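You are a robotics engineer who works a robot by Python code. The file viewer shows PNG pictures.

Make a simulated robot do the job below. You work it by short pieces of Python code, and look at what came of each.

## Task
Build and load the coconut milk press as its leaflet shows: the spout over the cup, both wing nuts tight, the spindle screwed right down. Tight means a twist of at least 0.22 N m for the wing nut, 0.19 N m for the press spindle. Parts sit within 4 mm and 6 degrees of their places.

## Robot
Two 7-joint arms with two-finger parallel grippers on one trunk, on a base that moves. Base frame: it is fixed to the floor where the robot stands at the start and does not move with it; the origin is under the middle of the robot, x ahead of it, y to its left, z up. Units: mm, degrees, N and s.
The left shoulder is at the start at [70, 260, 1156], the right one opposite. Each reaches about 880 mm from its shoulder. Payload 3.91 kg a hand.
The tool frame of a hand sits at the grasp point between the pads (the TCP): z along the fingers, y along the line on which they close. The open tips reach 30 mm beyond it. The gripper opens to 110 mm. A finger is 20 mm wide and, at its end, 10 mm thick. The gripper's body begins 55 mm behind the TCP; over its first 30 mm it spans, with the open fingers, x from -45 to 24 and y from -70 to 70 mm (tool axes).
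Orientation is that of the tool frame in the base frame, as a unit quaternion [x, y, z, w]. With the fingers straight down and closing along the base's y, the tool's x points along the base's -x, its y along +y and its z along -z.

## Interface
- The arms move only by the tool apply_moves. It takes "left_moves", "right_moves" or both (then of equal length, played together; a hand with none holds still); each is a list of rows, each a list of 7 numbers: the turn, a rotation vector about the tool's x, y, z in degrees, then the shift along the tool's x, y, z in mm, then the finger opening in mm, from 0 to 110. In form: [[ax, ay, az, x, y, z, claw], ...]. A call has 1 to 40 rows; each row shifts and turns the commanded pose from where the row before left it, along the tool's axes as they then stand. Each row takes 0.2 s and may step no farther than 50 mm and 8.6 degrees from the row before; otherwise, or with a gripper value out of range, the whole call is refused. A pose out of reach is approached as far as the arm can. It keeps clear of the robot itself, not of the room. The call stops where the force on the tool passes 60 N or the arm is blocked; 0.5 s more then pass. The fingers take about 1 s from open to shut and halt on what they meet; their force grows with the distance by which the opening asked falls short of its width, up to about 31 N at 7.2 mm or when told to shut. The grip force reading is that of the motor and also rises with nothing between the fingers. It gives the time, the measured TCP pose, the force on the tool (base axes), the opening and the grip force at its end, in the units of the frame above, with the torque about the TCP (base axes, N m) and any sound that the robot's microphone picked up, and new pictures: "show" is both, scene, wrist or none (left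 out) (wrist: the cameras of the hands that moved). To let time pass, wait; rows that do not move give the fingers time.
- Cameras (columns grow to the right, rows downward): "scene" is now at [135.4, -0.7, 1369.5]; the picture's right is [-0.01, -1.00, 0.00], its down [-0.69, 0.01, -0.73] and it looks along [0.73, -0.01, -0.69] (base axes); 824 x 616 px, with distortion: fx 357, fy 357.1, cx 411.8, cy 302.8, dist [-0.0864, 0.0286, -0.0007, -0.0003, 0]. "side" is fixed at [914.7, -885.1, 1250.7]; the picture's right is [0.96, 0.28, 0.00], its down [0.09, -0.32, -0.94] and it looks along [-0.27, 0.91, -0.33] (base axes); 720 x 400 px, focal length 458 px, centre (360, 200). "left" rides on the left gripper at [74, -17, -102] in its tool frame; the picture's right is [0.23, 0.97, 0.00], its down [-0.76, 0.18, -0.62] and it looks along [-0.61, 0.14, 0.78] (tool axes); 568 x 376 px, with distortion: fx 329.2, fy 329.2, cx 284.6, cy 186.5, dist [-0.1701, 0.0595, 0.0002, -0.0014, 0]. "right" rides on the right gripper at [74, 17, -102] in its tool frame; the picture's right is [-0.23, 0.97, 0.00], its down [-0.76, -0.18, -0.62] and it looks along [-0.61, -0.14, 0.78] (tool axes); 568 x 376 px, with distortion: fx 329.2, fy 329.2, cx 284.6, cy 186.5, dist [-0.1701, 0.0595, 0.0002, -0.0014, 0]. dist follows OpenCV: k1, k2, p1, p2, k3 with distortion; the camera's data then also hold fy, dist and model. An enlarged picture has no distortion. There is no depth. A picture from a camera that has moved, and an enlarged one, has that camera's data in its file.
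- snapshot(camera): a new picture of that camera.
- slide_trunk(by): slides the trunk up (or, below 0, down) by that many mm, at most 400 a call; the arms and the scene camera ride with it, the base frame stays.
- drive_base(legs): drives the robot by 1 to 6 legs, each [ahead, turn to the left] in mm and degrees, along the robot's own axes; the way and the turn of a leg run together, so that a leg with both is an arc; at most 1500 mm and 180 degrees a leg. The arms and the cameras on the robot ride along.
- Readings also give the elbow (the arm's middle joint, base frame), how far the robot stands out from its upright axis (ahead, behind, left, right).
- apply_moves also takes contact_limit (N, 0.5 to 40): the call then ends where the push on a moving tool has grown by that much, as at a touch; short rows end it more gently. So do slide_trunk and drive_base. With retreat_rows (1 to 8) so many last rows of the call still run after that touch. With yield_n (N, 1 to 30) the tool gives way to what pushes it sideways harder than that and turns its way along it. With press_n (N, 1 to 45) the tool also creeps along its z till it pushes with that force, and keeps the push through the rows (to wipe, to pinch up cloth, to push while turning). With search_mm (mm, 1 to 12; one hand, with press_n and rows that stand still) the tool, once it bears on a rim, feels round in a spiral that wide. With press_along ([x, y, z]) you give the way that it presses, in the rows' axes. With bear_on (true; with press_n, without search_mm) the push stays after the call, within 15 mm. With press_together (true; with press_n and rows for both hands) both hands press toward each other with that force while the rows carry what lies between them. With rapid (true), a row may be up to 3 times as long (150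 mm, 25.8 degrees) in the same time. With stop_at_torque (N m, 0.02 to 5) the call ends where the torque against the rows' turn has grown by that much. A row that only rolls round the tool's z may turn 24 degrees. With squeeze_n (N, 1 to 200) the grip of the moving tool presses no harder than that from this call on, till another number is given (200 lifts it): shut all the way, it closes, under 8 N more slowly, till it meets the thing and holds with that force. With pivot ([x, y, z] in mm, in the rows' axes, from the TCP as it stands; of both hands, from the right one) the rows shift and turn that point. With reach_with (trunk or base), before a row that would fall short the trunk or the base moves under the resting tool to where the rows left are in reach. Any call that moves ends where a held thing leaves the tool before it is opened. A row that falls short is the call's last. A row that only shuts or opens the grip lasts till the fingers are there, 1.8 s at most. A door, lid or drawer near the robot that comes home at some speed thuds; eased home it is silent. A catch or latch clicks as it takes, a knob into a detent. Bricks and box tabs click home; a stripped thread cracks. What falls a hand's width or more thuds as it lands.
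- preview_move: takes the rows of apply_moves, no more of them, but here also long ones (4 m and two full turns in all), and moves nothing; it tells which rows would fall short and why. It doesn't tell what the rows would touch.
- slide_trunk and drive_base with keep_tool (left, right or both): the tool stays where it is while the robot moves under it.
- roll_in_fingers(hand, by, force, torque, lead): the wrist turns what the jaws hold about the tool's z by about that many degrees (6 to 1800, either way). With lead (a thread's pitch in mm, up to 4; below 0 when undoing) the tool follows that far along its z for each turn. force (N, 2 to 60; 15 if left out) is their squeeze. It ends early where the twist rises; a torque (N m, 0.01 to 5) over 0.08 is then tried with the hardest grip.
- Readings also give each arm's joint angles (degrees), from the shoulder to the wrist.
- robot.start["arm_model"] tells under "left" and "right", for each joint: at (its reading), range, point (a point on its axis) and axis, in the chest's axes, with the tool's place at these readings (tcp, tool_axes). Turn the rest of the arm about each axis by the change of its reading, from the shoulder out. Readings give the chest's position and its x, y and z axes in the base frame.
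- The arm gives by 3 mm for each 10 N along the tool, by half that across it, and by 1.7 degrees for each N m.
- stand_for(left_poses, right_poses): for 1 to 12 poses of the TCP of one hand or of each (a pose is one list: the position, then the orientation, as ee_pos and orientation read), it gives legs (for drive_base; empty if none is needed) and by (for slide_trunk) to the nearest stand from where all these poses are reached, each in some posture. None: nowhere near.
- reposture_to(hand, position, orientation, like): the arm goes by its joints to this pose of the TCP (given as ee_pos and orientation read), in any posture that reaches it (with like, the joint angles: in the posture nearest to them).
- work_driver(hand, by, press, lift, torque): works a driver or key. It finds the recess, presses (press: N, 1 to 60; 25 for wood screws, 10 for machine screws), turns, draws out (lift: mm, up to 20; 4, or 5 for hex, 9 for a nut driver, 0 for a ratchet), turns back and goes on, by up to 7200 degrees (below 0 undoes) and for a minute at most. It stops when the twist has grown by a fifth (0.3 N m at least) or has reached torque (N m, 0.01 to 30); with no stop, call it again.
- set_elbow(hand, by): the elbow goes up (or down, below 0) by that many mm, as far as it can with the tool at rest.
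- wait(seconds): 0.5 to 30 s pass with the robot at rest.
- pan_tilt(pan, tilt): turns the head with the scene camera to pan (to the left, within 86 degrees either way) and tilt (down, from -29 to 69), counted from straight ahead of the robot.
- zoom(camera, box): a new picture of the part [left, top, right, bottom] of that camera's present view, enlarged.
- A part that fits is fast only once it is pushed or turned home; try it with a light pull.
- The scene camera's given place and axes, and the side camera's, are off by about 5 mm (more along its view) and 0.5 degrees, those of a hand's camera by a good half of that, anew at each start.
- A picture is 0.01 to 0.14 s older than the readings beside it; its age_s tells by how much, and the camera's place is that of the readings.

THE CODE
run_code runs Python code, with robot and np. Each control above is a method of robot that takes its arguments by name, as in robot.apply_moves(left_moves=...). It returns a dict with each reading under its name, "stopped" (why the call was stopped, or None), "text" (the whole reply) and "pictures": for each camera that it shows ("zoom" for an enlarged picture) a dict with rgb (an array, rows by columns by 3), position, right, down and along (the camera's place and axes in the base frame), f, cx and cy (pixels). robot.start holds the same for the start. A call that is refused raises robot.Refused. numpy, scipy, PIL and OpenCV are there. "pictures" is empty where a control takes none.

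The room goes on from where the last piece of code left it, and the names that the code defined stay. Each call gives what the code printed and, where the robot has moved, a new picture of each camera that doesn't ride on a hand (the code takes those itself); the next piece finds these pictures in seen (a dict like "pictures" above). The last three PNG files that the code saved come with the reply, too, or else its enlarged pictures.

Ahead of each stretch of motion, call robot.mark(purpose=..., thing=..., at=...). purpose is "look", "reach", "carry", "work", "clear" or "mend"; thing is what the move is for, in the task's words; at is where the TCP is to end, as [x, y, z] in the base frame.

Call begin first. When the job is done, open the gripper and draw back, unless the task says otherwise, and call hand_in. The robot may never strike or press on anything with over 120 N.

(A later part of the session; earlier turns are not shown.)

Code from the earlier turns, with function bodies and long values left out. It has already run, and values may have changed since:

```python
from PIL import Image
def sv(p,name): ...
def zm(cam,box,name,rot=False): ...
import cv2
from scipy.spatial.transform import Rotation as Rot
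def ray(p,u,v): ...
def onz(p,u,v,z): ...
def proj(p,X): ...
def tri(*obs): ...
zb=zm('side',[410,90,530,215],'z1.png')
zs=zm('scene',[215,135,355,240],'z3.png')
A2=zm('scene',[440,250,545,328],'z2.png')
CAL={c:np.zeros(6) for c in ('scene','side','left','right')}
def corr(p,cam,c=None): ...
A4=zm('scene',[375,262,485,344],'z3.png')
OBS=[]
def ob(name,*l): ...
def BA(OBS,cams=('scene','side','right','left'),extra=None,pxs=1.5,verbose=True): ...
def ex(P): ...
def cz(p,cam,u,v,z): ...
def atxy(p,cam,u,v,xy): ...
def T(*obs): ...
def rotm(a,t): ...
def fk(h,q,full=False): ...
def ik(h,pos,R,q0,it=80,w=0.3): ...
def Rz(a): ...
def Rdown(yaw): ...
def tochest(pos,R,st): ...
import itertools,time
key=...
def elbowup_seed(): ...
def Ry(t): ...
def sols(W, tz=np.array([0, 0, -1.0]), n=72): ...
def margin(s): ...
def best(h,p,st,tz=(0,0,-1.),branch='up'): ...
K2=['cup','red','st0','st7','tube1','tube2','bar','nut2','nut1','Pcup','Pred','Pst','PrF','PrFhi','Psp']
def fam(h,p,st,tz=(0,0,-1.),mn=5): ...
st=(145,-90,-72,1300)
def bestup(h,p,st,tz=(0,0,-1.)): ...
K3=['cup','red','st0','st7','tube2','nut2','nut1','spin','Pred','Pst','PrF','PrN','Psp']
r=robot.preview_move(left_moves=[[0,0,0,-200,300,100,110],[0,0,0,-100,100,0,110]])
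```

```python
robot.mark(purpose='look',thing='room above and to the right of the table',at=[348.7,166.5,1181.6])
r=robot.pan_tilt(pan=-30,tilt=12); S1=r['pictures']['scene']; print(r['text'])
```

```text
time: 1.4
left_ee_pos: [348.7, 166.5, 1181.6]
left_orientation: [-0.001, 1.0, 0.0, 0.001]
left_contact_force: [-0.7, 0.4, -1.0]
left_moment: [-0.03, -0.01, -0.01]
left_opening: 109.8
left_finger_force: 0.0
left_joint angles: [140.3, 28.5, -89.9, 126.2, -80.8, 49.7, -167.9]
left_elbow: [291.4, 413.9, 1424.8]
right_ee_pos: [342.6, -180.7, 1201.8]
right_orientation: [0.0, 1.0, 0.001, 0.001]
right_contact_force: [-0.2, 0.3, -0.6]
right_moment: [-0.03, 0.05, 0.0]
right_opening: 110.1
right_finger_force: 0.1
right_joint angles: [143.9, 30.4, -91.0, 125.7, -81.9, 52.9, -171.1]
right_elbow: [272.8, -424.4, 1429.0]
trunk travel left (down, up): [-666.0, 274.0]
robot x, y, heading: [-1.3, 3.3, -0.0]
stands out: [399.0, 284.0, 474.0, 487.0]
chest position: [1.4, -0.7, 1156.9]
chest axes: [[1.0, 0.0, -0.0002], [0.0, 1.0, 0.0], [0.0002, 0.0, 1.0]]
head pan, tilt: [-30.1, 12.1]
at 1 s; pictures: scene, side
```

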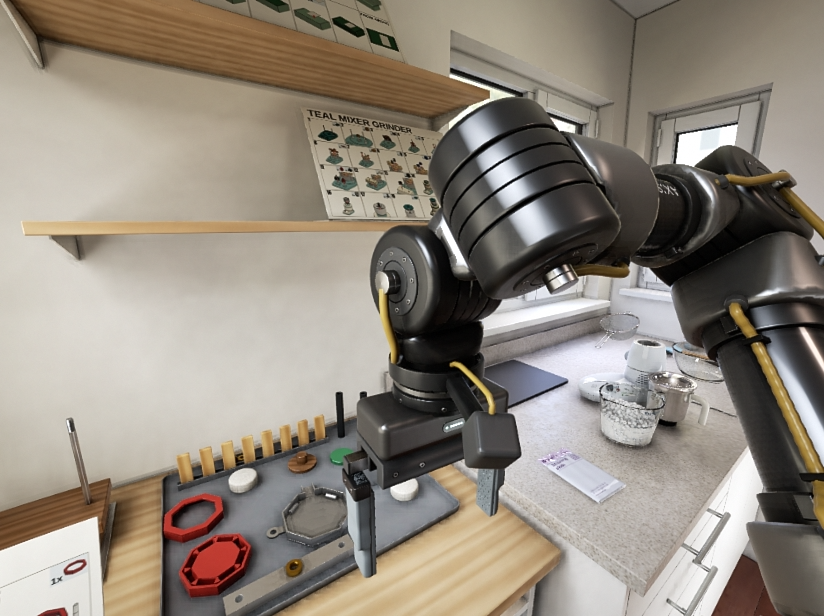

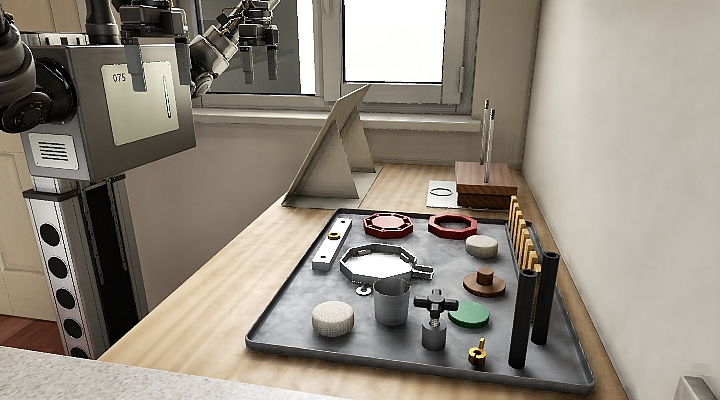

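```python
E1z=zm('scene',[0,190,140,290],'z1.png')
E2z=zm('scene',[280,90,460,250],'z2.png')
E3z=zm('scene',[0,380,330,616],'z3.png')
print({k:v for k,v in S1.items() if k!='rgb'})
def onwall(p,cam,u,v,off=0):
    o,d=ray(corr(p,cam),u,v); n=np.array([1,0.086,0]); t=(1055-off-n@o)/(n@d); return o+t*d
for off in (0,100,150,200,250): print(off,onwall(S1,'scene',22,222,off),onwall(S1,'scene',24,235,off),onwall(S1,'scene',400,231,off))
print('bracket',onwall(S1,'scene',79,260),onwall(S1,'scene',75,236))
```

```text
{'position': array([ 133.9,  -48.5, 1420.3]), 'right': array([-0.5, -0.9,  0. ]), 'down': array([-0.2,  0.1, -1. ]), 'along': array([ 0.8, -0.5, -0.2]), 'f': 357.0, 'cx': 411.8, 'cy': 302.8, 'fy': 357.1, 'dist': array([-0.1,  0. , -0. , -0. ,  0. ]), 'model': 'radial', 'age_s': 0.029}
0 [1032.5  261.1 1440.3] [1032.5  262.2 1417.1] [1102.7 -555.  1417.2]
100 [ 935.4  228.  1438.2] [ 935.3  229.  1417.5] [ 998.  -499.5 1417.6]
150 [ 886.8  211.4 1437.1] [ 886.7  212.3 1417.7] [ 945.6 -471.7 1417.7]
200 [ 838.2  194.9 1436. ] [ 838.2  195.7 1417.9] [ 893.2 -444.  1417.9]
250 [ 789.7  178.3 1434.9] [ 789.6  179.1 1418.1] [ 840.8 -416.2 1418.1]
bracket [1038.4  192.9 1368.3] [1038.4  192.5 1414.6]
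at 1 s; pictures: z1.png, z2.png, z3.png
```

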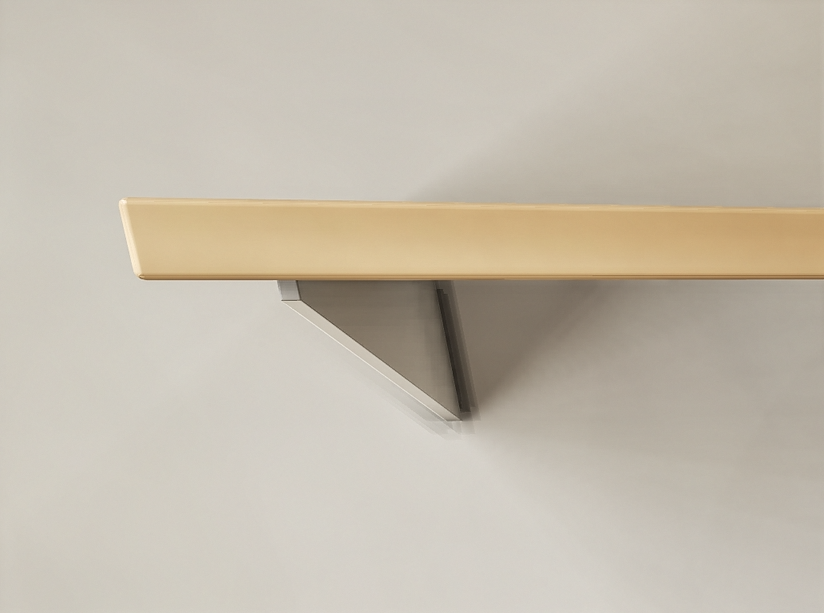

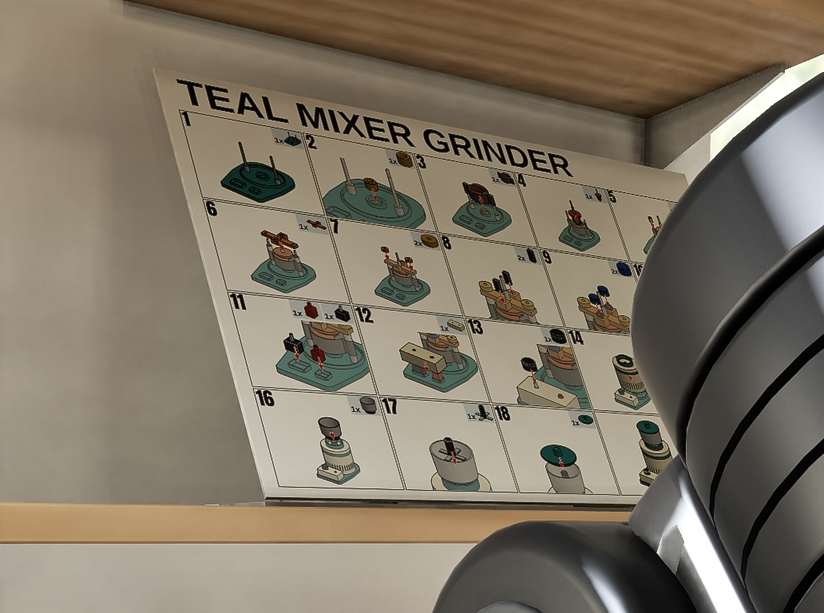

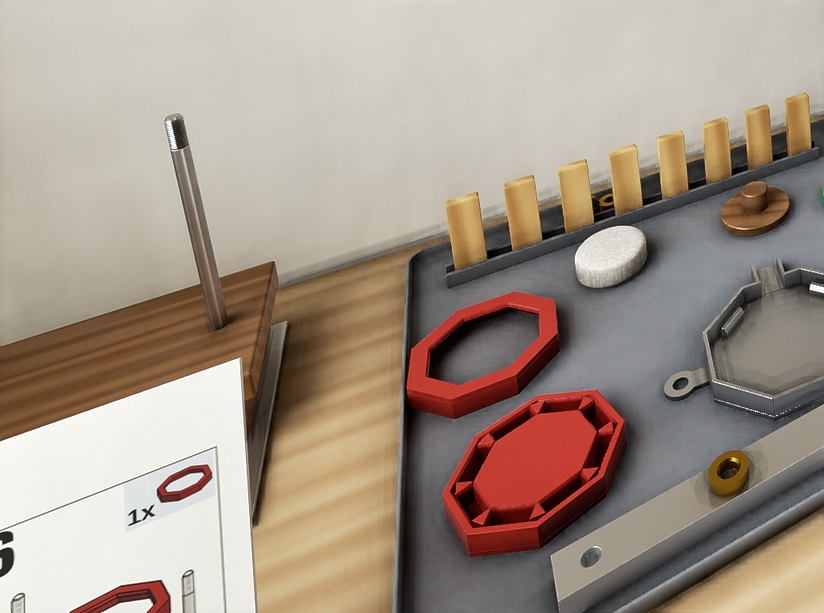

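```python
B=onwall(E1z,'scene',455,420); print('bracket tip',B)
def onpl(p,cam,u,v,P0,n):
    o,d=ray(corr(p,cam),u,v); n=np.array(n,float); return o+d*((np.array(P0)-o)@n)/(n@d)
print('bracket front',onpl(E1z,'scene',291,300,B,[-0.086,1,0]))
print('upper shelf',onwall(S1,'scene',43,68),onwall(S1,'scene',38,36),onwall(S1,'scene',432,118))
print('counter corner',[cz(S1,'scene',642,596,z) for z in (900,920,940)],[cz(S1,'scene',745,445,z) for z in (900,920,940)])
st=(143,-135,-60,1320)
for k in K3+['Pcup','bar','cake2','spout']:
    m,s,E=bestup('left',key[k],st)
    if s is None: print(k,None); continue
    R=Rz(st[2])@fk('left',list(s[:6])+[0])[1]; p=Rz(st[2])@fk('left',list(s[:6])+[0])[0]+[st[0],st[1],st[3]]
    print(k,int(m),np.round(s),'elbow',E,'yaw at j7=0',np.degrees(np.arctan2(-R[1,0],-R[0,0])).round(),p)
```

```text
bracket tip [1038.3  194.2 1368.3]
bracket front [ 877.8  180.4 1411.7]
upper shelf [1038.4  193.5 1706.6] [1038.6  190.7 1755.8] [1112.8 -671.9 1759. ]
counter corner [array([ 311.6, -534.8,  900. ]), array([ 304.9, -516. ,  920. ]), array([ 298.2, -497.1,  940. ])] [array([  375.2, -1151.7,   900. ]), array([  366.1, -1109.1,   920. ]), array([  357. , -1066.6,   940. ])]
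cup 24 [  91.   57. -123.   92.  -58.   -1.] elbow [ 779.3 -114.6 1306. ] yaw at j7=0 175.0 [ 791.2 -313.1  915. ]
red 12 [ 38. 101. -97. 121. -34. -18.] elbow [ 715.7  147.8 1350. ] yaw at j7=0 -160.0 [710.2   8.9 892.8]
st0 18 [  97.   91. -125.   57.  -66.   15.] elbow [ 742.9  103.2 1304.9] yaw at j7=0 -120.0 [963.3  62.1 955.1]
st7 18 [  86.   49. -123.   32.  -66.   28.] elbow [ 769.3 -158.2 1282.4] yaw at j7=0 -140.0 [ 989.3 -250.   955.1]
tube2 1 [  88.   31. -146.   20.  -59.   51.] elbow [ 725.8 -261.3 1279.9] yaw at j7=0 -155.0 [ 966.3 -369.1  990.2]
nut2 20 [  74.   66. -127.   36.  -49.   34.] elbow [ 776.2  -40.5 1254.7] yaw at j7=0 -135.0 [1010.3  -55.   893.1]
nut1 19 [  80.   34. -127.   32.  -57.   30.] elbow [ 728.4 -246.4 1245.9] yaw at j7=0 -160.0 [ 915.3 -385.1  893.1]
spin 21 [  94.   48. -126.   71.  -59.   13.] elbow [ 769.1 -166.  1319.8] yaw at j7=0 -175.0 [ 860.3 -358.1  945.1]
Pred 29 [   2.   97. -117.   52.   34.   40.] elbow [ 723.9  136.8 1337.1] yaw at j7=0 -170.0 [895.2 299.1 960.1]
Pst 34 [  26.  102. -113.   46.   -6.   55.] elbow [ 711.7  151.7 1362.2] yaw at j7=0 -140.0 [ 935.2  305.2 1020.1]
PrF 27 [  41.  111. -120.   40.  -27.   63.] elbow [ 676.9  187.4 1392.1] yaw at j7=0 -115.0 [ 886.2  384.2 1100.1]
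PrN 29 [ 30. 118. -80.  72. -51.  36.] elbow [ 669.5  170.4 1452.4] yaw at j7=0 -120.0 [ 904.3  215.2 1100. ]
Psp 27 [   0.  120. -115.   61.   38.   55.] elbow [ 692.5  117.8 1483.6] yaw at j7=0 -170.0 [ 895.2  299.1 1170.2]
Pcup 22 [   7.  100. -124.   77.   29.   21.] elbow [ 718.3  142.3 1359.7] yaw at j7=0 -155.0 [789.2 300.1 920.1]
bar None
cake2 18 [  80.   47. -109.   98.  -65.  -10.] elbow [ 762.8 -172.3 1262.4] yaw at j7=0 160.0 [ 690.1 -370.2  895. ]
spout 27 [  83.   77. -117.   98.  -57.   -6.] elbow [ 772.3   18.4 1291.9] yaw at j7=0 -170.0 [ 815.2 -171.1  895. ]
at 1 s; pictures: none, as the robot has not moved
```

```python
robot.mark(purpose='reach',thing='cup',at=[348.7,166.5,1345])
r=robot.slide_trunk(by=163); print(r['stopped'],r['chest position'],r['left_ee_pos'])
robot.mark(purpose='look',thing='leaflet',at=[348.7,166.5,1345])
r=robot.pan_tilt(pan=12,tilt=50); S2=r['pictures']['scene']
```

```text
None [0.7, -0.9, 1316.5] [349.4, 168.2, 1345.8]
at 5 s; pictures: scene, side
```

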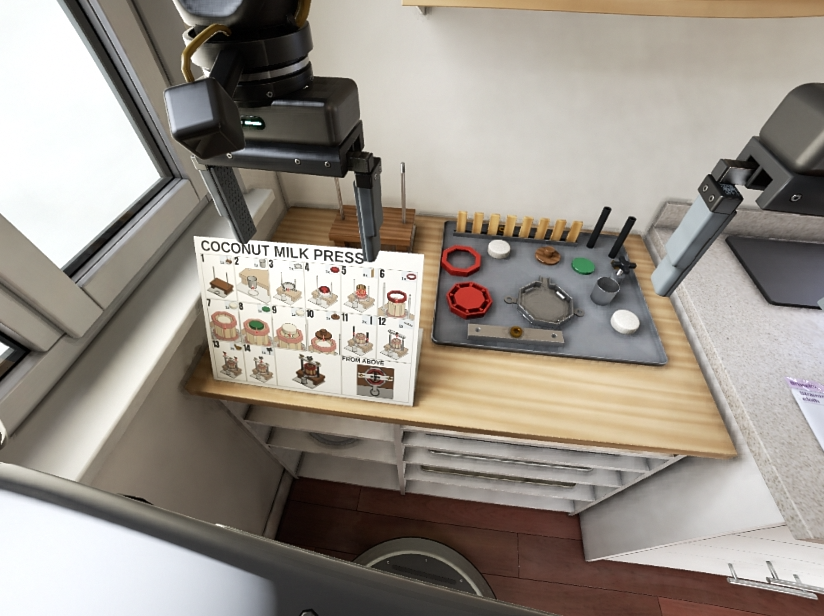

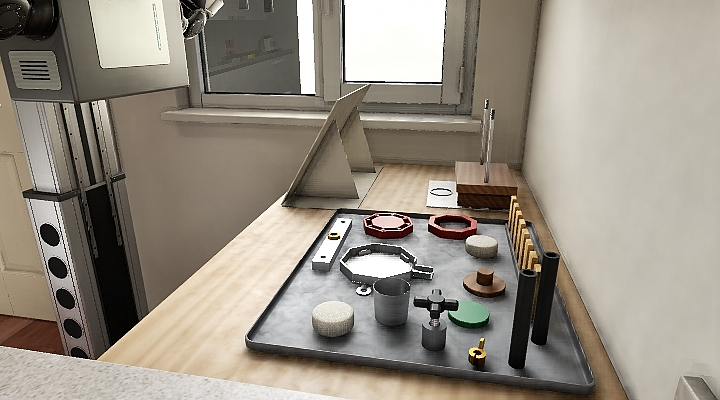

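```python
F1=zm('scene',[190,230,320,320],'z1.png')
F2=zm('scene',[300,245,430,335],'z2.png')
F3=zm('scene',[310,155,440,255],'z3.png')
```

```text
at 5 s; pictures: z1.png, z2.png, z3.png
```

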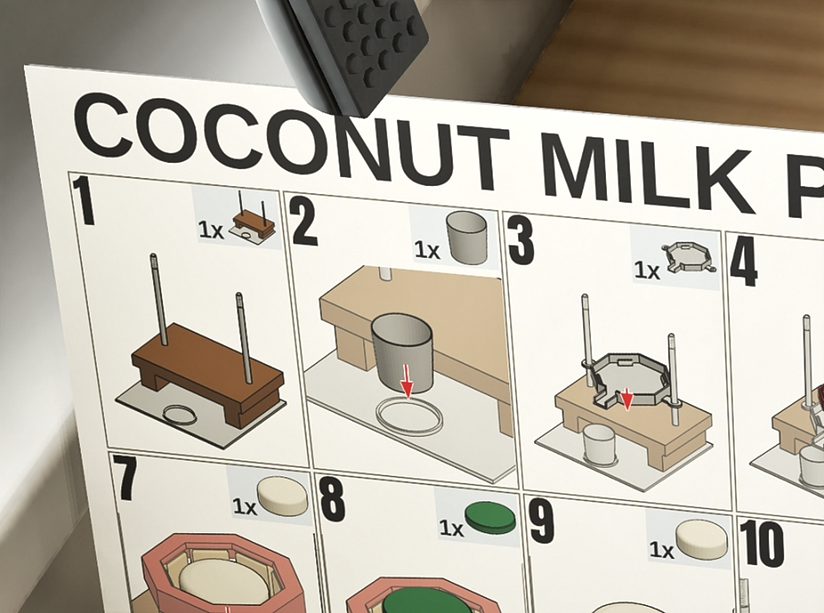

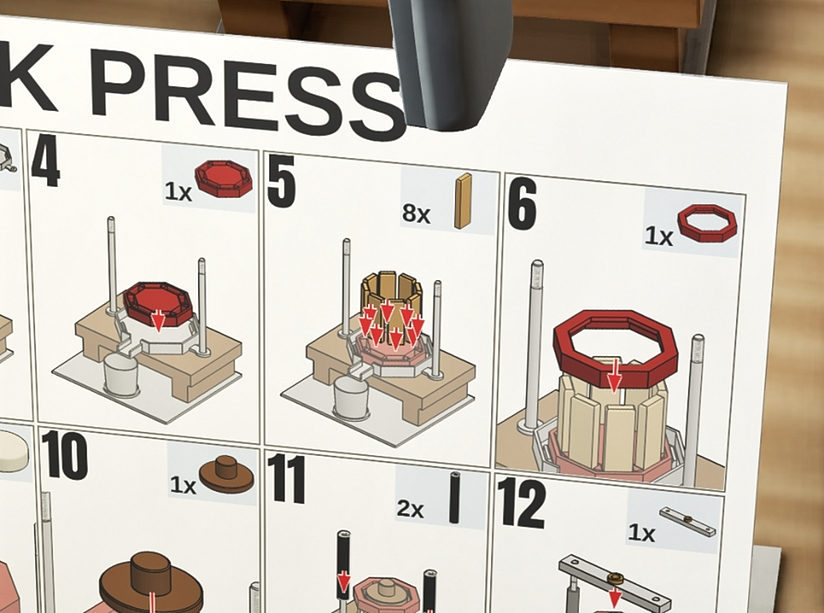

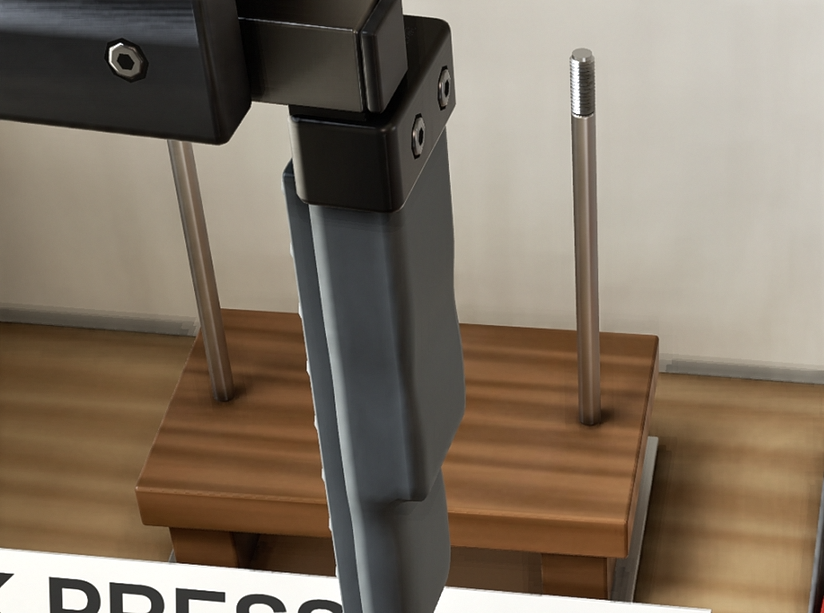

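```python
F4=zm('scene',[435,200,555,290],'z1.png')
F5=zm('scene',[440,262,590,352],'z2.png')
F6=zm('scene',[530,200,680,345],'z3.png')
```

```text
at 5 s; pictures: z1.png, z2.png, z3.png
```

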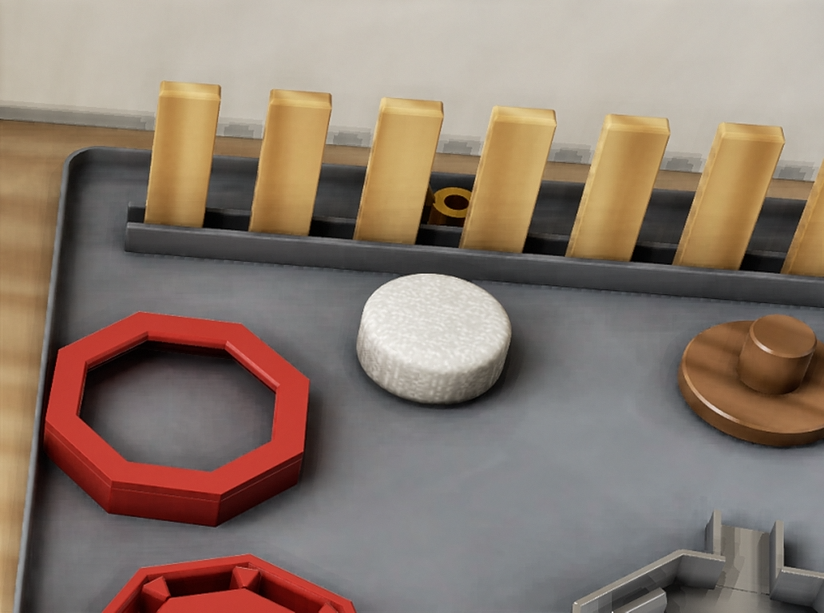

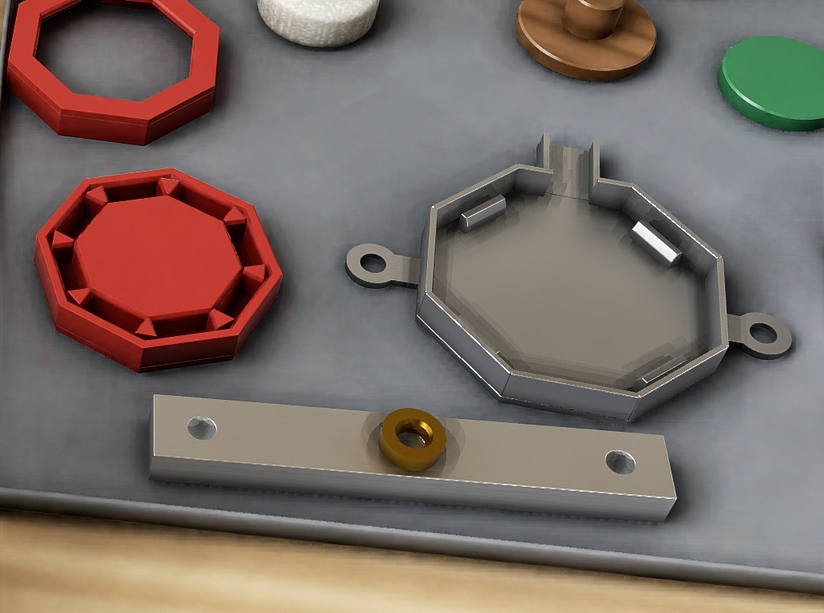

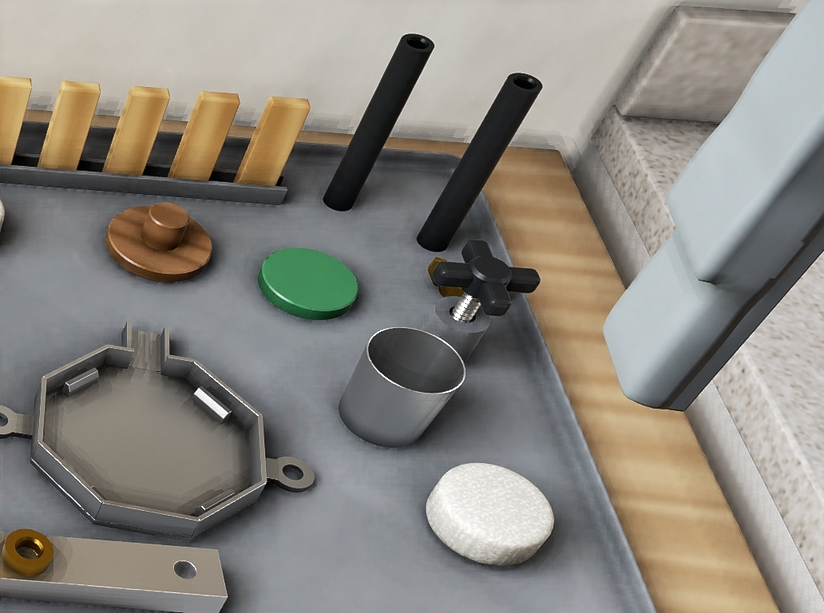

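```python
ob('rodN',('scene',F3,582,54))
ob('rodNfoot',('scene',F3,590,419),('side',zb,412,295))
ob('rodFfoot',('scene',F3,223,397),('side',zb,398,238))
ob('blkBR',('scene',F3,658,335),('side',zb,512,310),('scene',zs,716,443))
ob('blkFR',('scene',F3,628,523),('side',zb,316,303))
ob('blkFL',('scene',F3,136,488),('side',zb,315,229))
ob('leafTR',('scene',F2,787,82))
ob('tube1',('scene',F6,417,42)); ob('tube2',('scene',F6,525,82))
ob('barHR',('scene',F5,620,461)); ob('barHL',('scene',F5,201,427)); ob('barNut',('scene',F5,414,431))
ob('earR',('scene',F5,763,333)); ob('earL',('scene',F5,372,263),('scene',A2,104,276),('scene',A4,585,172))
ob('green',('scene',F6,309,279)); ob('folTop',('scene',F6,169,216),('scene',F4,783,336)); ob('spin',('scene',F6,491,269)); ob('cupTop',('scene',F6,416,360))
ob('barC1',('scene',F5,154,394)); ob('barC2',('scene',F5,664,435)); ob('stave0',('scene',F4,190,85)); ob('stave7',('scene',F6,291,100))
def ex(P):
    return [(P['rodN'][2]-P['rodF'][2])/.3,(P['tube1'][2]-P['tube2'][2])/.3,(P['barHR'][2]-P['barHL'][2])/.3,(P['barC1'][2]-P['barHL'][2])/.3,(P['barC2'][2]-P['barHL'][2])/.3,(P['stave0'][2]-P['stave7'][2])/.4,
            (np.linalg.norm(P['rodN']-P['rodF'])-np.linalg.norm(P['barHR']-P['barHL']))/.4,(P['earL'][2]-P['earR'][2])/.3,*((P['rodN']-P['rodNfoot'])[:2]/.4),*((P['rodF']-P['rodFfoot'])[:2]/.4),(P['blkBR'][2]-P['blkFL'][2])/.3,(P['blkFR'][2]-P['blkFL'][2])/.3]
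C,P=BA(OBS,extra=ex); CAL.update(C)
G1=zm('scene',[150,0,400,270],'z1.png')
im=Image.fromarray(S1['rgb']).crop((330,80,680,600)).resize((700,1040),Image.LANCZOS); im.save('z2.png')
```

```text
scene [-4.65, -1.01, 1.26, 0.49, -0.25, -0.19]
side [-0.11, 1.0, -0.33, -0.1, -0.18, 0.2]
right [-2.31, 0.77, -0.28, -0.06, -0.25, -0.04]
left [-0.0, 0.0, 0.0, 0.0, 0.0, -0.0]
barC1 [631.7   0.8 880.1] [0.3, 0.5, 0.7, 0.3]
barC2 [ 655.2 -207.7  879.9] [0.6, 0.8, 0.6, 0.2]
barHL [618.3 -20.4 880.1] [0.4, 0.2, 0.1, 0.2]
barHR [ 637.2 -189.5  880.1] [0.0, 0.6, 0.1, 0.5]
barNut [ 628.2 -105.   889.3] [0.9, 0.9, 1.1, 2.1, 0.5]
blkBR [975.9 196.7 923.6] [0.5, 0.3, 0.4]
blkFL [814.8 398.4 923.6] [0.2, 0.2]
blkFR [836.8 180.2 923.6] [0.5, 1.0]
cake1 [908.6 -52.8 884.9] [0.0, 0.0]
cupTop [ 791.3 -315.   914.5] [0.2, 0.2, 0.5]
earL [738.3 -88.5 866.5] [0.4, 0.3, 0.1]
earR [ 733.2 -258.7  866.5] [0.5, 0.4, 0.4]
folTop [ 919.2 -187.4  892.7] [0.6, 0.1, 0.7, 0.2]
green [ 900.8 -282.2  870.8] [0.3, 0.1, 0.4]
hoopC [844.5  43.8 881.3] [0.3, 0.4]
leafTR [ 569.4   97.  1122.5] [0.6, 0.4, 0.5]
redC [710.    7.4 880.6] [0.8, 1.8]
rodF [ 886.1  382.4 1099.7] [0.7, 0.6]
rodFfoot [886.1 382.5 923.9] [0.8, 0.8]
rodN [ 904.4  213.2 1099.6] [0.2, 0.9, 0.3]
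rodNfoot [904.4 213.1 924.6] [0.2, 0.1]
spin [ 859.9 -359.9  932. ] [0.2, 0.2, 0.1]
stave0 [963.1  60.5 944.1] [0.8, 0.3, 0.5]
stave7 [ 989.2 -252.1  944.2] [0.7, 1.1, 0.7]
tube1 [ 997.1 -313.   991.7] [0.1, 0.3, 0.3]
tube2 [ 966.5 -371.   991.8] [0.4, 0.4, 0.4]
at 5 s; pictures: z1.png, z2.png
```

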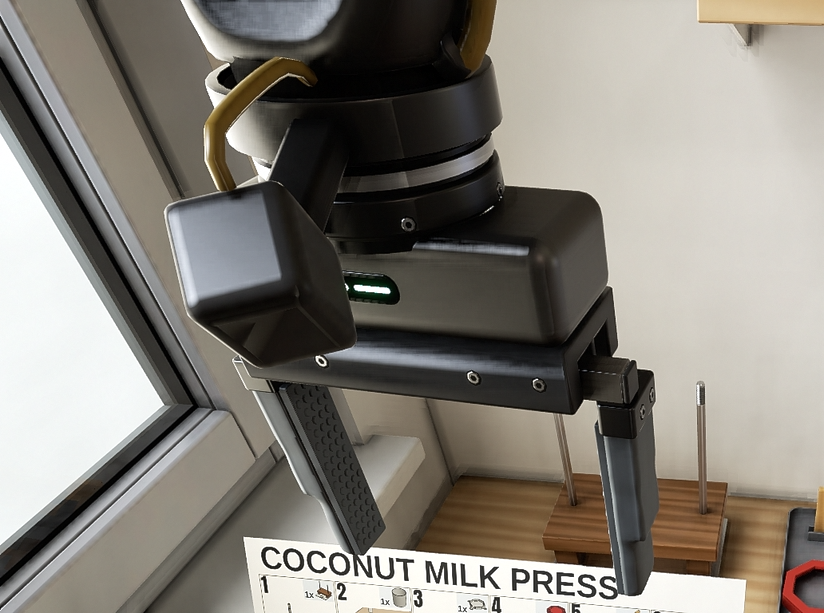

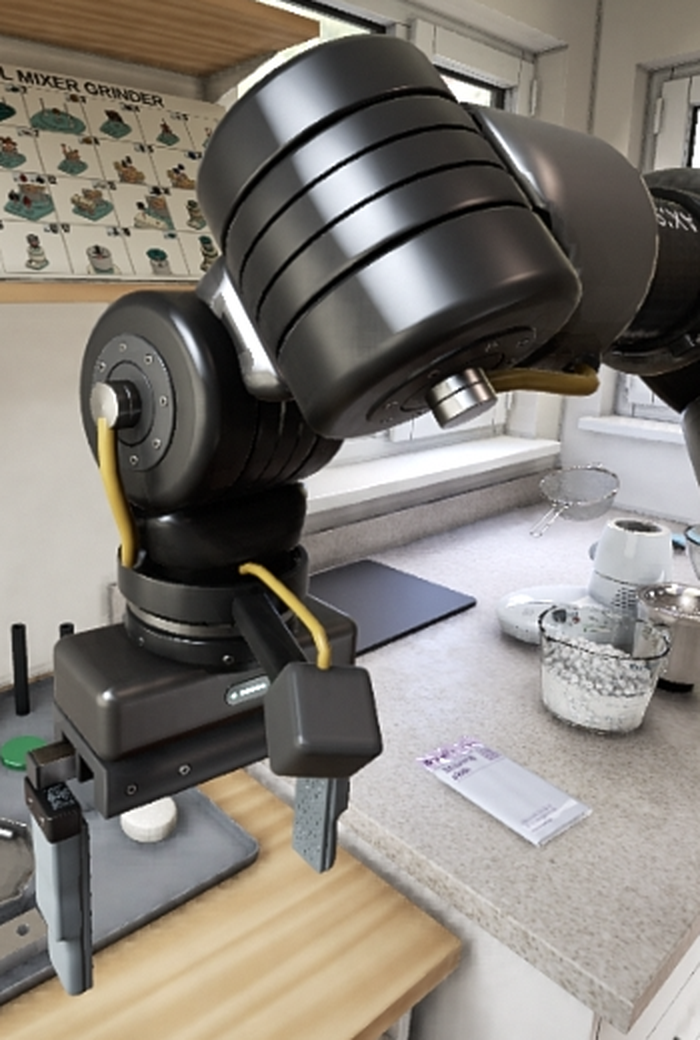

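```python
def Rq(q): return Rot.from_quat(q).as_matrix()
tp=np.array(r['left_ee_pos']); Rt=Rq(r['left_orientation'])
def intool(p,cam,u,v,ax,val,tp=tp,Rt=Rt):
    o,d=ray(corr(p,cam),u,v); o=Rt.T@(o-tp); d=Rt.T@d; return o+d*(val-o[ax])/d[ax]
print('tip',intool(G1,'scene',622,596,2,30),intool(G1,'scene',640,594,2,30),intool(G1,'scene',362,556,2,30),intool(G1,'scene',385,535,2,30))
print('rail',intool(G1,'scene',572,414,2,-55))
for xx in (15,20,24): print(xx,intool(G1,'scene',572,414,0,xx),intool(G1,'scene',561,346,0,xx),intool(G1,'scene',545,245,0,xx))
print('knuckle',intool(G1,'scene',633,438,1,-70),intool(G1,'scene',632,408,1,-70),intool(G1,'scene',655,372,1,-70),intool(G1,'scene',628,402,1,-70))
print('step',intool(G1,'scene',648,542,1,-68),intool(G1,'scene',658,500,1,-68))
print('body back',intool(G1,'scene',603,200,1,-52),intool(G1,'scene',612,290,1,-55))
print('flange',intool(G1,'scene',500,110,0,0),intool(G1,'scene',207,80,0,0))
for uv in [(166,208),(275,182),(356,330),(250,368),(188,315),(295,290)]:
    print('cam',uv,intool(G1,'scene',*uv,0,75),intool(G1,'scene',*uv,0,90))
c=corr(S1,'scene'); rr=robot.start
pR,RR,pts,axs=fk('right',rr['right_joint angles'],True); pts=pts+rr['chest position']
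im=S1['rgb'].copy()
def cyl(im,c,p,a,rad,hl,col):
    e1=np.cross(a,[0.3,0.2,1]);e1/=np.linalg.norm(e1);e2=np.cross(a,e1);t=np.linspace(0,6.284,40)[:,None]
    for s in (-1,1):
        uv=proj(c,p+s*hl*a+rad*(np.cos(t)*e1+np.sin(t)*e2)); cv2.polylines(im,[uv.astype(np.int32)],True,col,1)
cyl(im,c,pts[4],axs[4],42,45,(255,0,0)); cyl(im,c,pts[5],axs[5],38,42,(0,255,0)); cyl(im,c,pts[3],axs[3],52,55,(0,255,255))
Image.fromarray(im).save('z1.png')
```

```text
tip [ 13.9 -61.6  30. ] [ 11.2 -68.2  30. ] [13.3 51.6 30. ] [-1.4 49.  30. ]
rail [ 26.3 -58.6 -55. ]
15 [ 15.  -53.5 -48. ] [ 15.  -53.6 -69.9] [ 15.  -53.7 -97.3]
20 [ 20.  -55.8 -51.1] [ 20.  -55.8 -72.4] [ 20.  -56.  -99.2]
24 [ 24.  -57.6 -53.6] [ 24.  -57.6 -74.5] [  24.   -57.8 -100.7]
knuckle [  6.2 -70.  -36.3] [  4.3 -70.  -46.1] [-23.4 -70.  -44.4] [  7.6 -70.  -50. ]
step [ -4.8 -68.   16.7] [-21.9 -68.    8.7]
body back [-38.4 -52.  -91.9] [-29.7 -55.  -68.1]
flange [   0.   -40.6 -123. ] [   0.    42.9 -125.9]
cam (166, 208) [  75.     0.8 -121. ] [  90.   -14.4 -126.5]
cam (275, 182) [  75.   -27.1 -127.2] [  90.   -39.4 -132.1]
cam (356, 330) [ 75.  -33.  -99.4] [  90.   -44.7 -107.2]
cam (250, 368) [ 75.   -0.5 -87.3] [ 90.  -15.5 -96.4]
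cam (188, 315) [ 75.    9.2 -98.8] [  90.    -6.8 -106.7]
cam (295, 290) [  75.   -21.7 -106.8] [  90.   -34.5 -113.9]
at 5 s; pictures: z1.png
```

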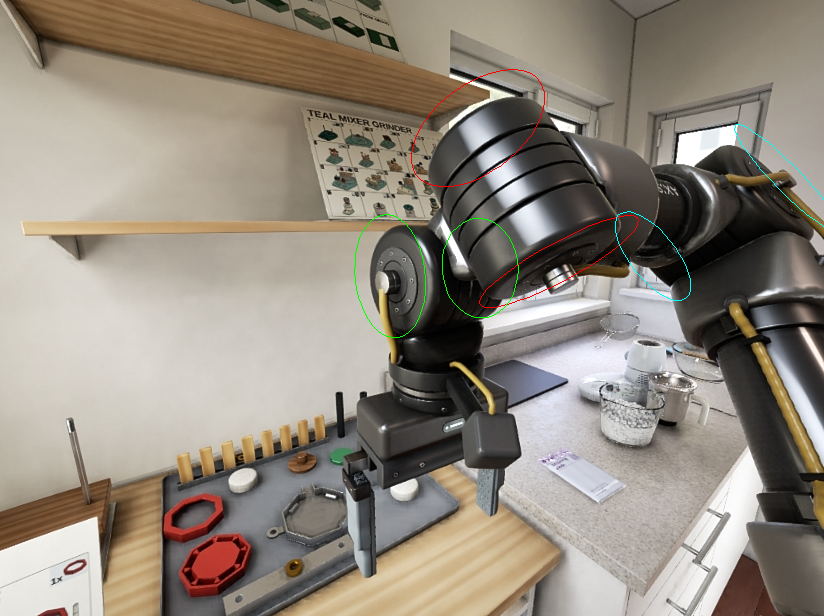

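```python
robot.mark(purpose='reach',thing='cup',at=[461,-354,1346])
r=robot.drive_base(legs=[[0,-27.2],[198,-32.8]]); print(r['text'])
r=robot.pan_tilt(pan=55,tilt=48); S3=r['pictures']['scene']
```

```text
time: 8.8
left_ee_pos: [460.0, -346.8, 1346.4]
left_orientation: [0.497, 0.868, -0.002, 0.0]
left_contact_force: [0.6, 0.6, 0.2]
left_moment: [-0.03, -0.03, 0.03]
left_opening: 109.8
left_finger_force: 0.1
left_joint angles: [140.5, 28.5, -89.8, 125.9, -81.2, 50.0, -168.3]
left_elbow: [641.9, -176.1, 1586.0]
right_ee_pos: [156.8, -516.7, 1364.4]
right_orientation: [0.497, 0.868, 0.0, 0.002]
right_contact_force: [-0.1, -0.2, -0.1]
right_moment: [0.0, -0.02, 0.03]
right_opening: 110.1
right_finger_force: 0.1
right_joint angles: [144.2, 30.3, -91.1, 125.3, -82.2, 53.1, -171.6]
right_elbow: [-92.9, -579.6, 1591.2]
trunk travel left (down, up): [-827.0, 113.0]
robot x, y, heading: [139.2, -132.9, -60.0]
stands out: [396.0, 284.0, 475.0, 485.0]
chest position: [140.6, -129.8, 1318.5]
chest axes: [[0.5051, -0.863, 0.0014], [0.863, 0.5051, -0.001], [0.0001, 0.0017, 1.0]]
head pan, tilt: [12.0, 49.9]
at 10 s; pictures: scene, side
```

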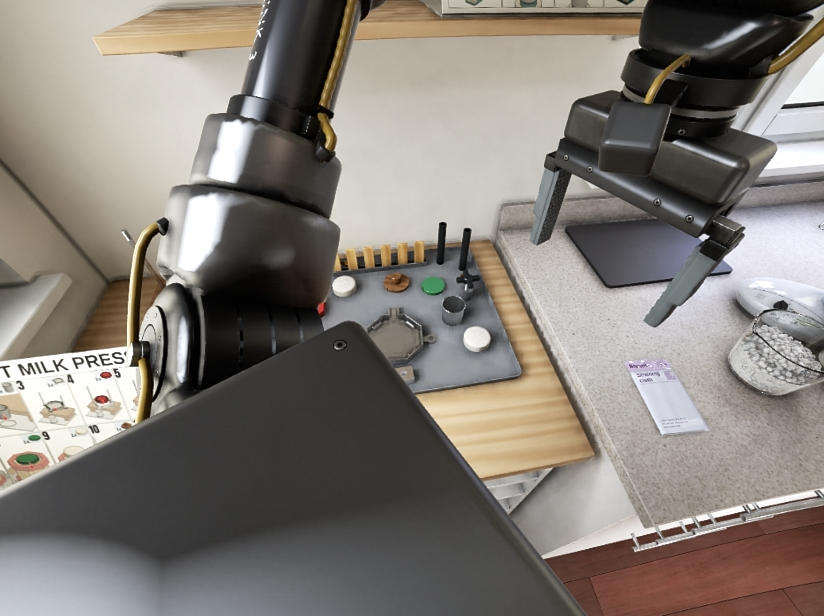

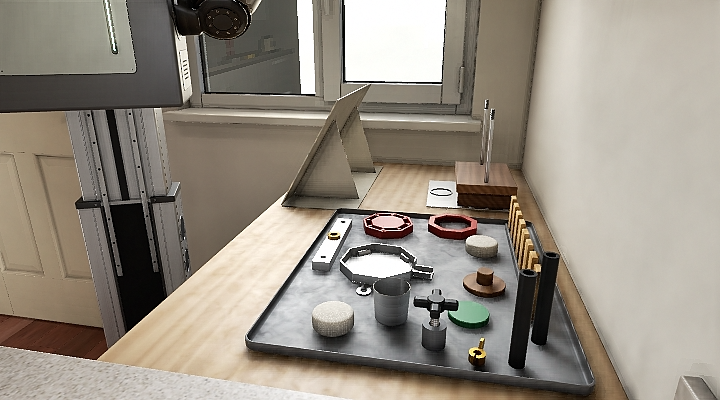

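```python
from scipy.spatial.transform import Slerp
ST={'r':r}
def pose(h='left'):
    r=ST['r']; return np.array(r[h+'_ee_pos'],float),Rq(r[h+'_orientation'])
def Rt_(yaw,tilt=0):
    # tilt>0: the wrist leans to the side away from the camera (camera rises), turning about the closing axis
    return Rdown(yaw)@rotm([0,1,0],np.radians(tilt))
def yt(R,near=None):
    y=R[:,1]; yaw=np.degrees(np.arctan2(-y[0],y[1]))
    if near is not None: yaw=(yaw-near+180)%360-180+near
    M=Rdown(yaw).T@R; tilt=np.degrees(np.arctan2(M[0,2],M[2,2])); roll=np.degrees(np.arcsin(y[2]))
    return yaw,tilt,roll
ST['yaw']=-60.
def cur():
    p,R=pose(); y,t,ro=yt(R,ST['yaw']); return np.r_[p,y,t,ST['r']['left_opening']],ro
def plan(wps,v=45,w=8.0,rad=45,ease=True,op0=None,start=None):
    # wps: [x,y,z,yaw,tilt,opening]; rounded corners, eased ends
    c,ro=cur(); 
    if start is not None: c=np.array(start,float); ro=0
    if op0 is not None: c[5]=op0
    W=[c]+[np.array(x,float) for x in wps]
    def L(a,b): return max(np.linalg.norm(b[:3]-a[:3])/v,np.hypot(b[3]-a[3],b[4]-a[4])/w,1e-6)
    D=[W[0]]
    for i in range(1,len(W)-1):
        a,b,d=W[i-1],W[i],W[i+1]
        r_=rad[i-1] if hasattr(rad,'__len__') else rad
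        f1=min(.5,r_/max(np.linalg.norm(b[:3]-a[:3]),1e-6)); f2=min(.5,r_/max(np.linalg.norm(d[:3]-b[:3]),1e-6))
        A=b+(a-b)*f1; B=b+(d-b)*f2
        for t in np.linspace(0,1,15): D.append((1-t)**2*A+2*t*(1-t)*b+t*t*B)
    D.append(W[-1]); D=np.array(D)
    s=np.r_[0,np.cumsum([L(D[i],D[i+1]) for i in range(len(D)-1)])]; S=s[-1]
    if ease and S>1.5:
        n=int(np.ceil(S+1.3)); wt=np.ones(n); wt[0]=.55; wt[-1]=.4; wt[-2]=min(wt[-2],.8)
    else: n=max(1,int(np.ceil(S))); wt=np.ones(n)
    ss=np.cumsum(wt)/wt.sum()*S
    Q=np.stack([np.interp(ss,s,D[:,k]) for k in range(6)],1)
    return Q
def rows_of(Q,start=None):
    p,R=pose() if start is None else start; rows=[]
    for q in Q:
        R2=Rt_(q[3],q[4]); rv=np.degrees(Rot.from_matrix(R.T@R2).as_rotvec()); d=R.T@(q[:3]-p)
        rows.append([*map(float,rv),*map(float,d),float(np.clip(q[5],0,110))]); p,R=q[:3],R2
    return rows
def prev(wps,**k):
    Q=plan(wps,**k); rows=rows_of(Q)
    if len(rows)>40:
        idx=np.unique(np.round(np.linspace(0,len(Q)-1,40)).astype(int)); rows=rows_of(Q[idx])
    t=robot.preview_move(left_moves=rows)['text']; print(len(Q),'rows:',t); return Q
def rep(r=None):
    r=r or ST['r']; c,ro=cur()
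    print('stop:',r['stopped'],'| tcp',c[:3],'yaw %.2f tilt %.2f roll %.2f'%(c[3],c[4],ro),'open',r['left_opening'],'grip',r['left_finger_force'],'F',r['left_contact_force'],'M',r['left_moment'])
    print('   q',r['left_joint angles'],'elbow',r['left_elbow'],'chest z',r['chest position'][2],'t',r['time'])
    for l in r['text'].split('\n'):
        kk=l.split(':')[0]
        if not (kk.startswith(('left_','right_','chest','trunk','robot x','stands','head','time'))): print('   >>',l)
def do(rows,yaw=None,**k):
    r=robot.apply_moves(left_moves=rows,**k); ST['r']=r
    ST['yaw']=yt(pose()[1],ST['yaw'] if yaw is None else yaw)[0]; return r
def go(wps,v=45,w=8.0,rad=45,ease=True,op0=None,check=True,quiet=False,**k):
    Q=plan(wps,v,w,rad,ease,op0); rows=rows_of(Q); assert len(rows)<=40,len(rows)
    if check:
        t=robot.preview_move(left_moves=rows)['text']
        if 'fall short' in t and 'would fall short: row' in t: raise RuntimeError(t)
    r=do(rows,yaw=Q[-1][3],**k)
    if not quiet: rep(); print('   err',pose()[0]-Q[-1][:3])
    return r
def snap(cam='left',name=None):
    p=robot.snapshot(camera=cam)['pictures'][cam]
    if name: sv(p,name)
    return p
print(cur())
for yw in (90,130):
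    prev([[620,-380,1230,20,0,100],[791,-315,1010,yw,0,85],[791,-315,915,yw,0,85]])
    prev([[620,-380,1230,20,0,100],[791,-315,1010,yw,0,85],[791,-315,915,yw,0,85],[791,-315,1030,yw,0,85],[780,100,1030,160,0,85],[789,288,1000,186,0,85],[789,288,915,186,0,85]])
```

```text
(array([ 459.6, -350.2, 1345.3,  -59.7,    0. ,  109.8]), np.float64(0.0))
22 rows: every row is in reach
39 rows: left hand would fall short: row 27, 28, 29, 30, 31, 32, 33, 34, 35, 36 (row 27: joint 3, 5 at its end (1 is at the shoulder); short by 7.0 mm and 1.0 degrees; another posture of the arm reaches the last pose; with reach_with the robot looks for a place from which the rows are in reach)
27 rows: every row is in reach
43 rows: left hand would fall short: row 30, 31, 32, 33, 34, 35, 36, 37, 38, 39, 40 (row 30: joint 5 at its end (1 is at the shoulder); short by 41.0 mm and 3.0 degrees; another posture of the arm reaches the last pose; with reach_with the robot looks for a place from which the rows are in reach)
at 10 s; pictures: scene, side
```

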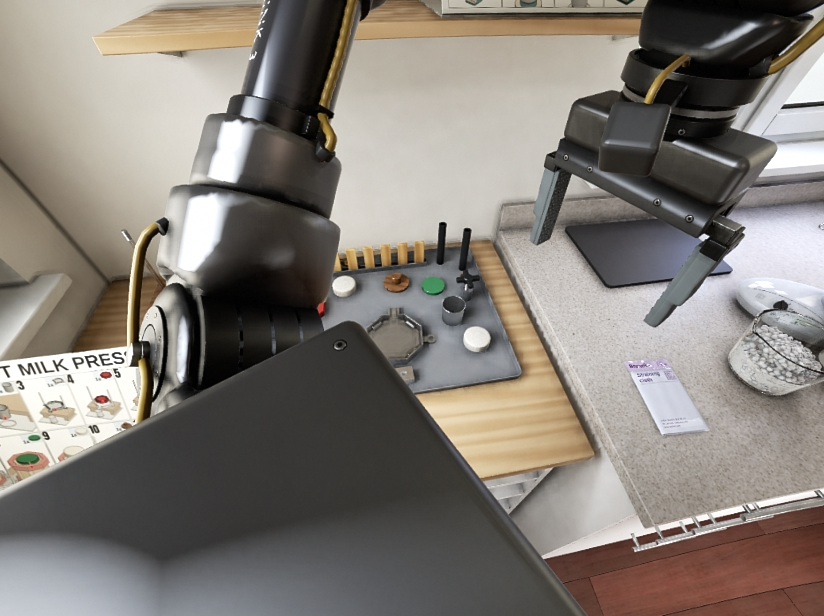

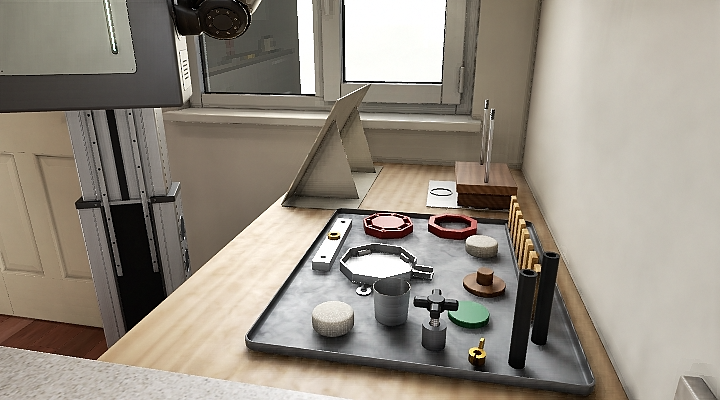

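```python
st=(140.6,-131,-59.7,1318.5)
for p in [(791,-315,1030),(785,-150,1030),(780,0,1030),(780,100,1030),(785,200,1010),(789,288,1000),(789,288,915)]:
    s,m,E=fam('left',p,st,mn=-1); k=(s[:,5]>-70)&(s[:,2]<0); s,m,E=s[k],m[k],E[k]; o=np.argsort(s[:,4]); print(p)
    for i in o[::max(1,len(o)//8)]: print('  ',np.round(s[i]),int(m[i]),np.round(E[i]))
```

```text
(791, -315, 1030)
   [ 91.  61. -96.  96. -85.  -0.] 0 [ 779.  -82. 1318.]
   [ 112.   57. -131.   99.  -66.    8.] 16 [ 772.  -96. 1384.]
(785, -150, 1030)
   [ 137.   83. -148.  116.  -78.   -0.] 0 [ 753.   77. 1345.]
   [-27. 118.  -9. 118. -45.   5.] 16 [ 745.   19. 1457.]
   [-35. 134. -23. 119. -18.   8.] 12 [ 727.  -67. 1511.]
(780, 0, 1030)
   [ 72. 109. -84. 119. -77.  -1.] 7 [ 674.  201. 1351.]
   [ 12. 118. -58. 120. -39.   5.] 13 [ 691.  128. 1474.]
   [-19. 129. -56. 121.  -8.   6.] 12 [ 711.   20. 1522.]
   [-43. 140. -62. 121.  23.   6.] 7 [ 728.  -94. 1507.]
(780, 100, 1030)
   [ 88. 121. -94. 111. -84.  -1.] 0 [ 609.  257. 1323.]
   [ 51. 121. -86. 114. -55.   6.] 20 [ 627.  225. 1426.]
   [ 24. 123. -81. 115. -32.   9.] 19 [ 653.  168. 1486.]
   [  1. 126. -78. 115. -10.  11.] 18 [ 683.  100. 1515.]
   [-21. 128. -77. 115.  11.  11.] 18 [ 713.   29. 1514.]
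   [-41. 131. -78. 115.  32.   9.] 15 [ 741.  -40. 1485.]
   [-63. 134. -80. 114.  56.   6.] 3 [ 763.  -97. 1424.]
(785, 200, 1010)
   [  82.  127. -100.   97.  -73.    3.] 10 [ 573.  277. 1342.]
   [  66.  126. -101.  100.  -58.    9.] 21 [ 589.  261. 1395.]
   [  51.  125. -101.  101.  -43.   13.] 22 [ 608.  236. 1433.]
   [  37.  123. -100.  102.  -30.   15.] 23 [ 630.  207. 1460.]
   [ 24. 122. -99. 103. -16.  17.] 24 [ 653.  174. 1478.]
   [ 10. 121. -98. 103.  -3.  18.] 25 [ 677.  140. 1485.]
   [ -4. 120. -96. 103.  10.  17.] 26 [ 701.  104. 1483.]
   [-19. 120. -93. 103.  23.  16.] 27 [ 723.   70. 1470.]
   [-35. 119. -91. 102.  37.  14.] 27 [ 744.   37. 1448.]
   [-51. 119. -87. 100.  50.  11.] 14 [ 761.    8. 1415.]
(789, 288, 1000)
   [  87.  129. -103.   79.  -75.    5.] 8 [ 561.  284. 1323.]
   [  77.  128. -106.   82.  -65.   12.] 18 [ 569.  278. 1357.]
   [  68.  127. -109.   84.  -55.   16.] 20 [ 580.  268. 1384.]
   [  60.  125. -111.   85.  -45.   20.] 21 [ 593.  255. 1406.]
   [  52.  124. -113.   87.  -35.   23.] 23 [ 607.  240. 1424.]
   [  44.  122. -114.   88.  -26.   25.] 24 [ 622.  224. 1437.]
   [  37.  121. -115.   88.  -16.   26.] 26 [ 638.  207. 1447.]
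   [  29.  119. -115.   89.   -7.   27.] 28 [ 654.  189. 1452.]
   [  20.  117. -115.   89.    3.   27.] 29 [ 670.  171. 1452.]
   [  12.  115. -115.   88.   13.   26.] 31 [ 686.  153. 1449.]
   [   2.  113. -114.   88.   22.   25.] 33 [ 702.  135. 1441.]
   [  -9.  111. -112.   87.   32.   24.] 35 [ 716.  119. 1430.]
   [ -21.  109. -108.   86.   41.   21.] 37 [ 730.  103. 1413.]
   [ -35.  108. -103.   84.   51.   18.] 30 [ 742.   88. 1393.]
   [-53. 107. -95.  82.  61.  14.] 12 [ 752.   75. 1368.]
(789, 288, 915)
   [ 109.  130. -113.   68.  -77.   -8.] 6 [ 563.  273. 1237.]
   [  94.  126. -122.   74.  -62.    6.] 21 [ 580.  273. 1289.]
   [  80.  121. -127.   77.  -46.   14.] 19 [ 603.  261. 1329.]
   [  67.  117. -131.   80.  -30.   19.] 16 [ 629.  241. 1358.]
   [  53.  112. -132.   81.  -14.   22.] 15 [ 656.  215. 1375.]
   [  36.  107. -130.   81.    3.   22.] 17 [ 684.  185. 1379.]
   [  14.  103. -122.   81.   19.   21.] 25 [ 709.  155. 1371.]
   [ -22.   99. -101.   79.   35.   18.] 43 [ 730.  125. 1350.]
at 10 s; pictures: none, as the robot has not moved
```

```python
def pv(wps,**k):
    Q=plan(wps,**k); idx=np.arange(len(Q))
    if len(Q)>40: idx=np.unique(np.round(np.linspace(0,len(Q)-1,40)).astype(int))
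    t=robot.preview_move(left_moves=rows_of(Q[idx]))['text']
    return t.replace('left hand would fall short: ','').replace(' (1 is at the shoulder)','').split('; another')[0].split('; with reach')[0]
A=[[620,-380,1230,20,0,100],[791,-315,1010,100,0,85],[791,-315,915,100,0,85]]
t0=time.time()
for z in (960,990):
  for x in (760,820,880):
    print(z,x,pv(A+[[791,-315,z,100,0,85],[x,0,z,150,0,85],[789,288,z,186,0,85],[789,288,915,186,0,85]]))
    print('   back',pv(A+[[791,-315,z,100,0,85],[x,0,z,150,0,85],[789,288,z,186,0,85],[789,288,915,186,0,85],[789,288,z+20,186,0,85],[x,0,z,150,0,85],[672,-170,960,100,0,50],[672,-170,895,90,0,50]]))
print(time.time()-t0)
```

```text
960 760 every row is in reach
   back every row is in reach
960 820 every row is in reach
   back every row is in reach
960 880 every row is in reach
   back every row is in reach
990 760 every row is in reach
   back every row is in reach
990 820 every row is in reach
   back every row is in reach
990 880 every row is in reach
   back every row is in reach
6.105668544769287
at 10 s; pictures: scene, side
```

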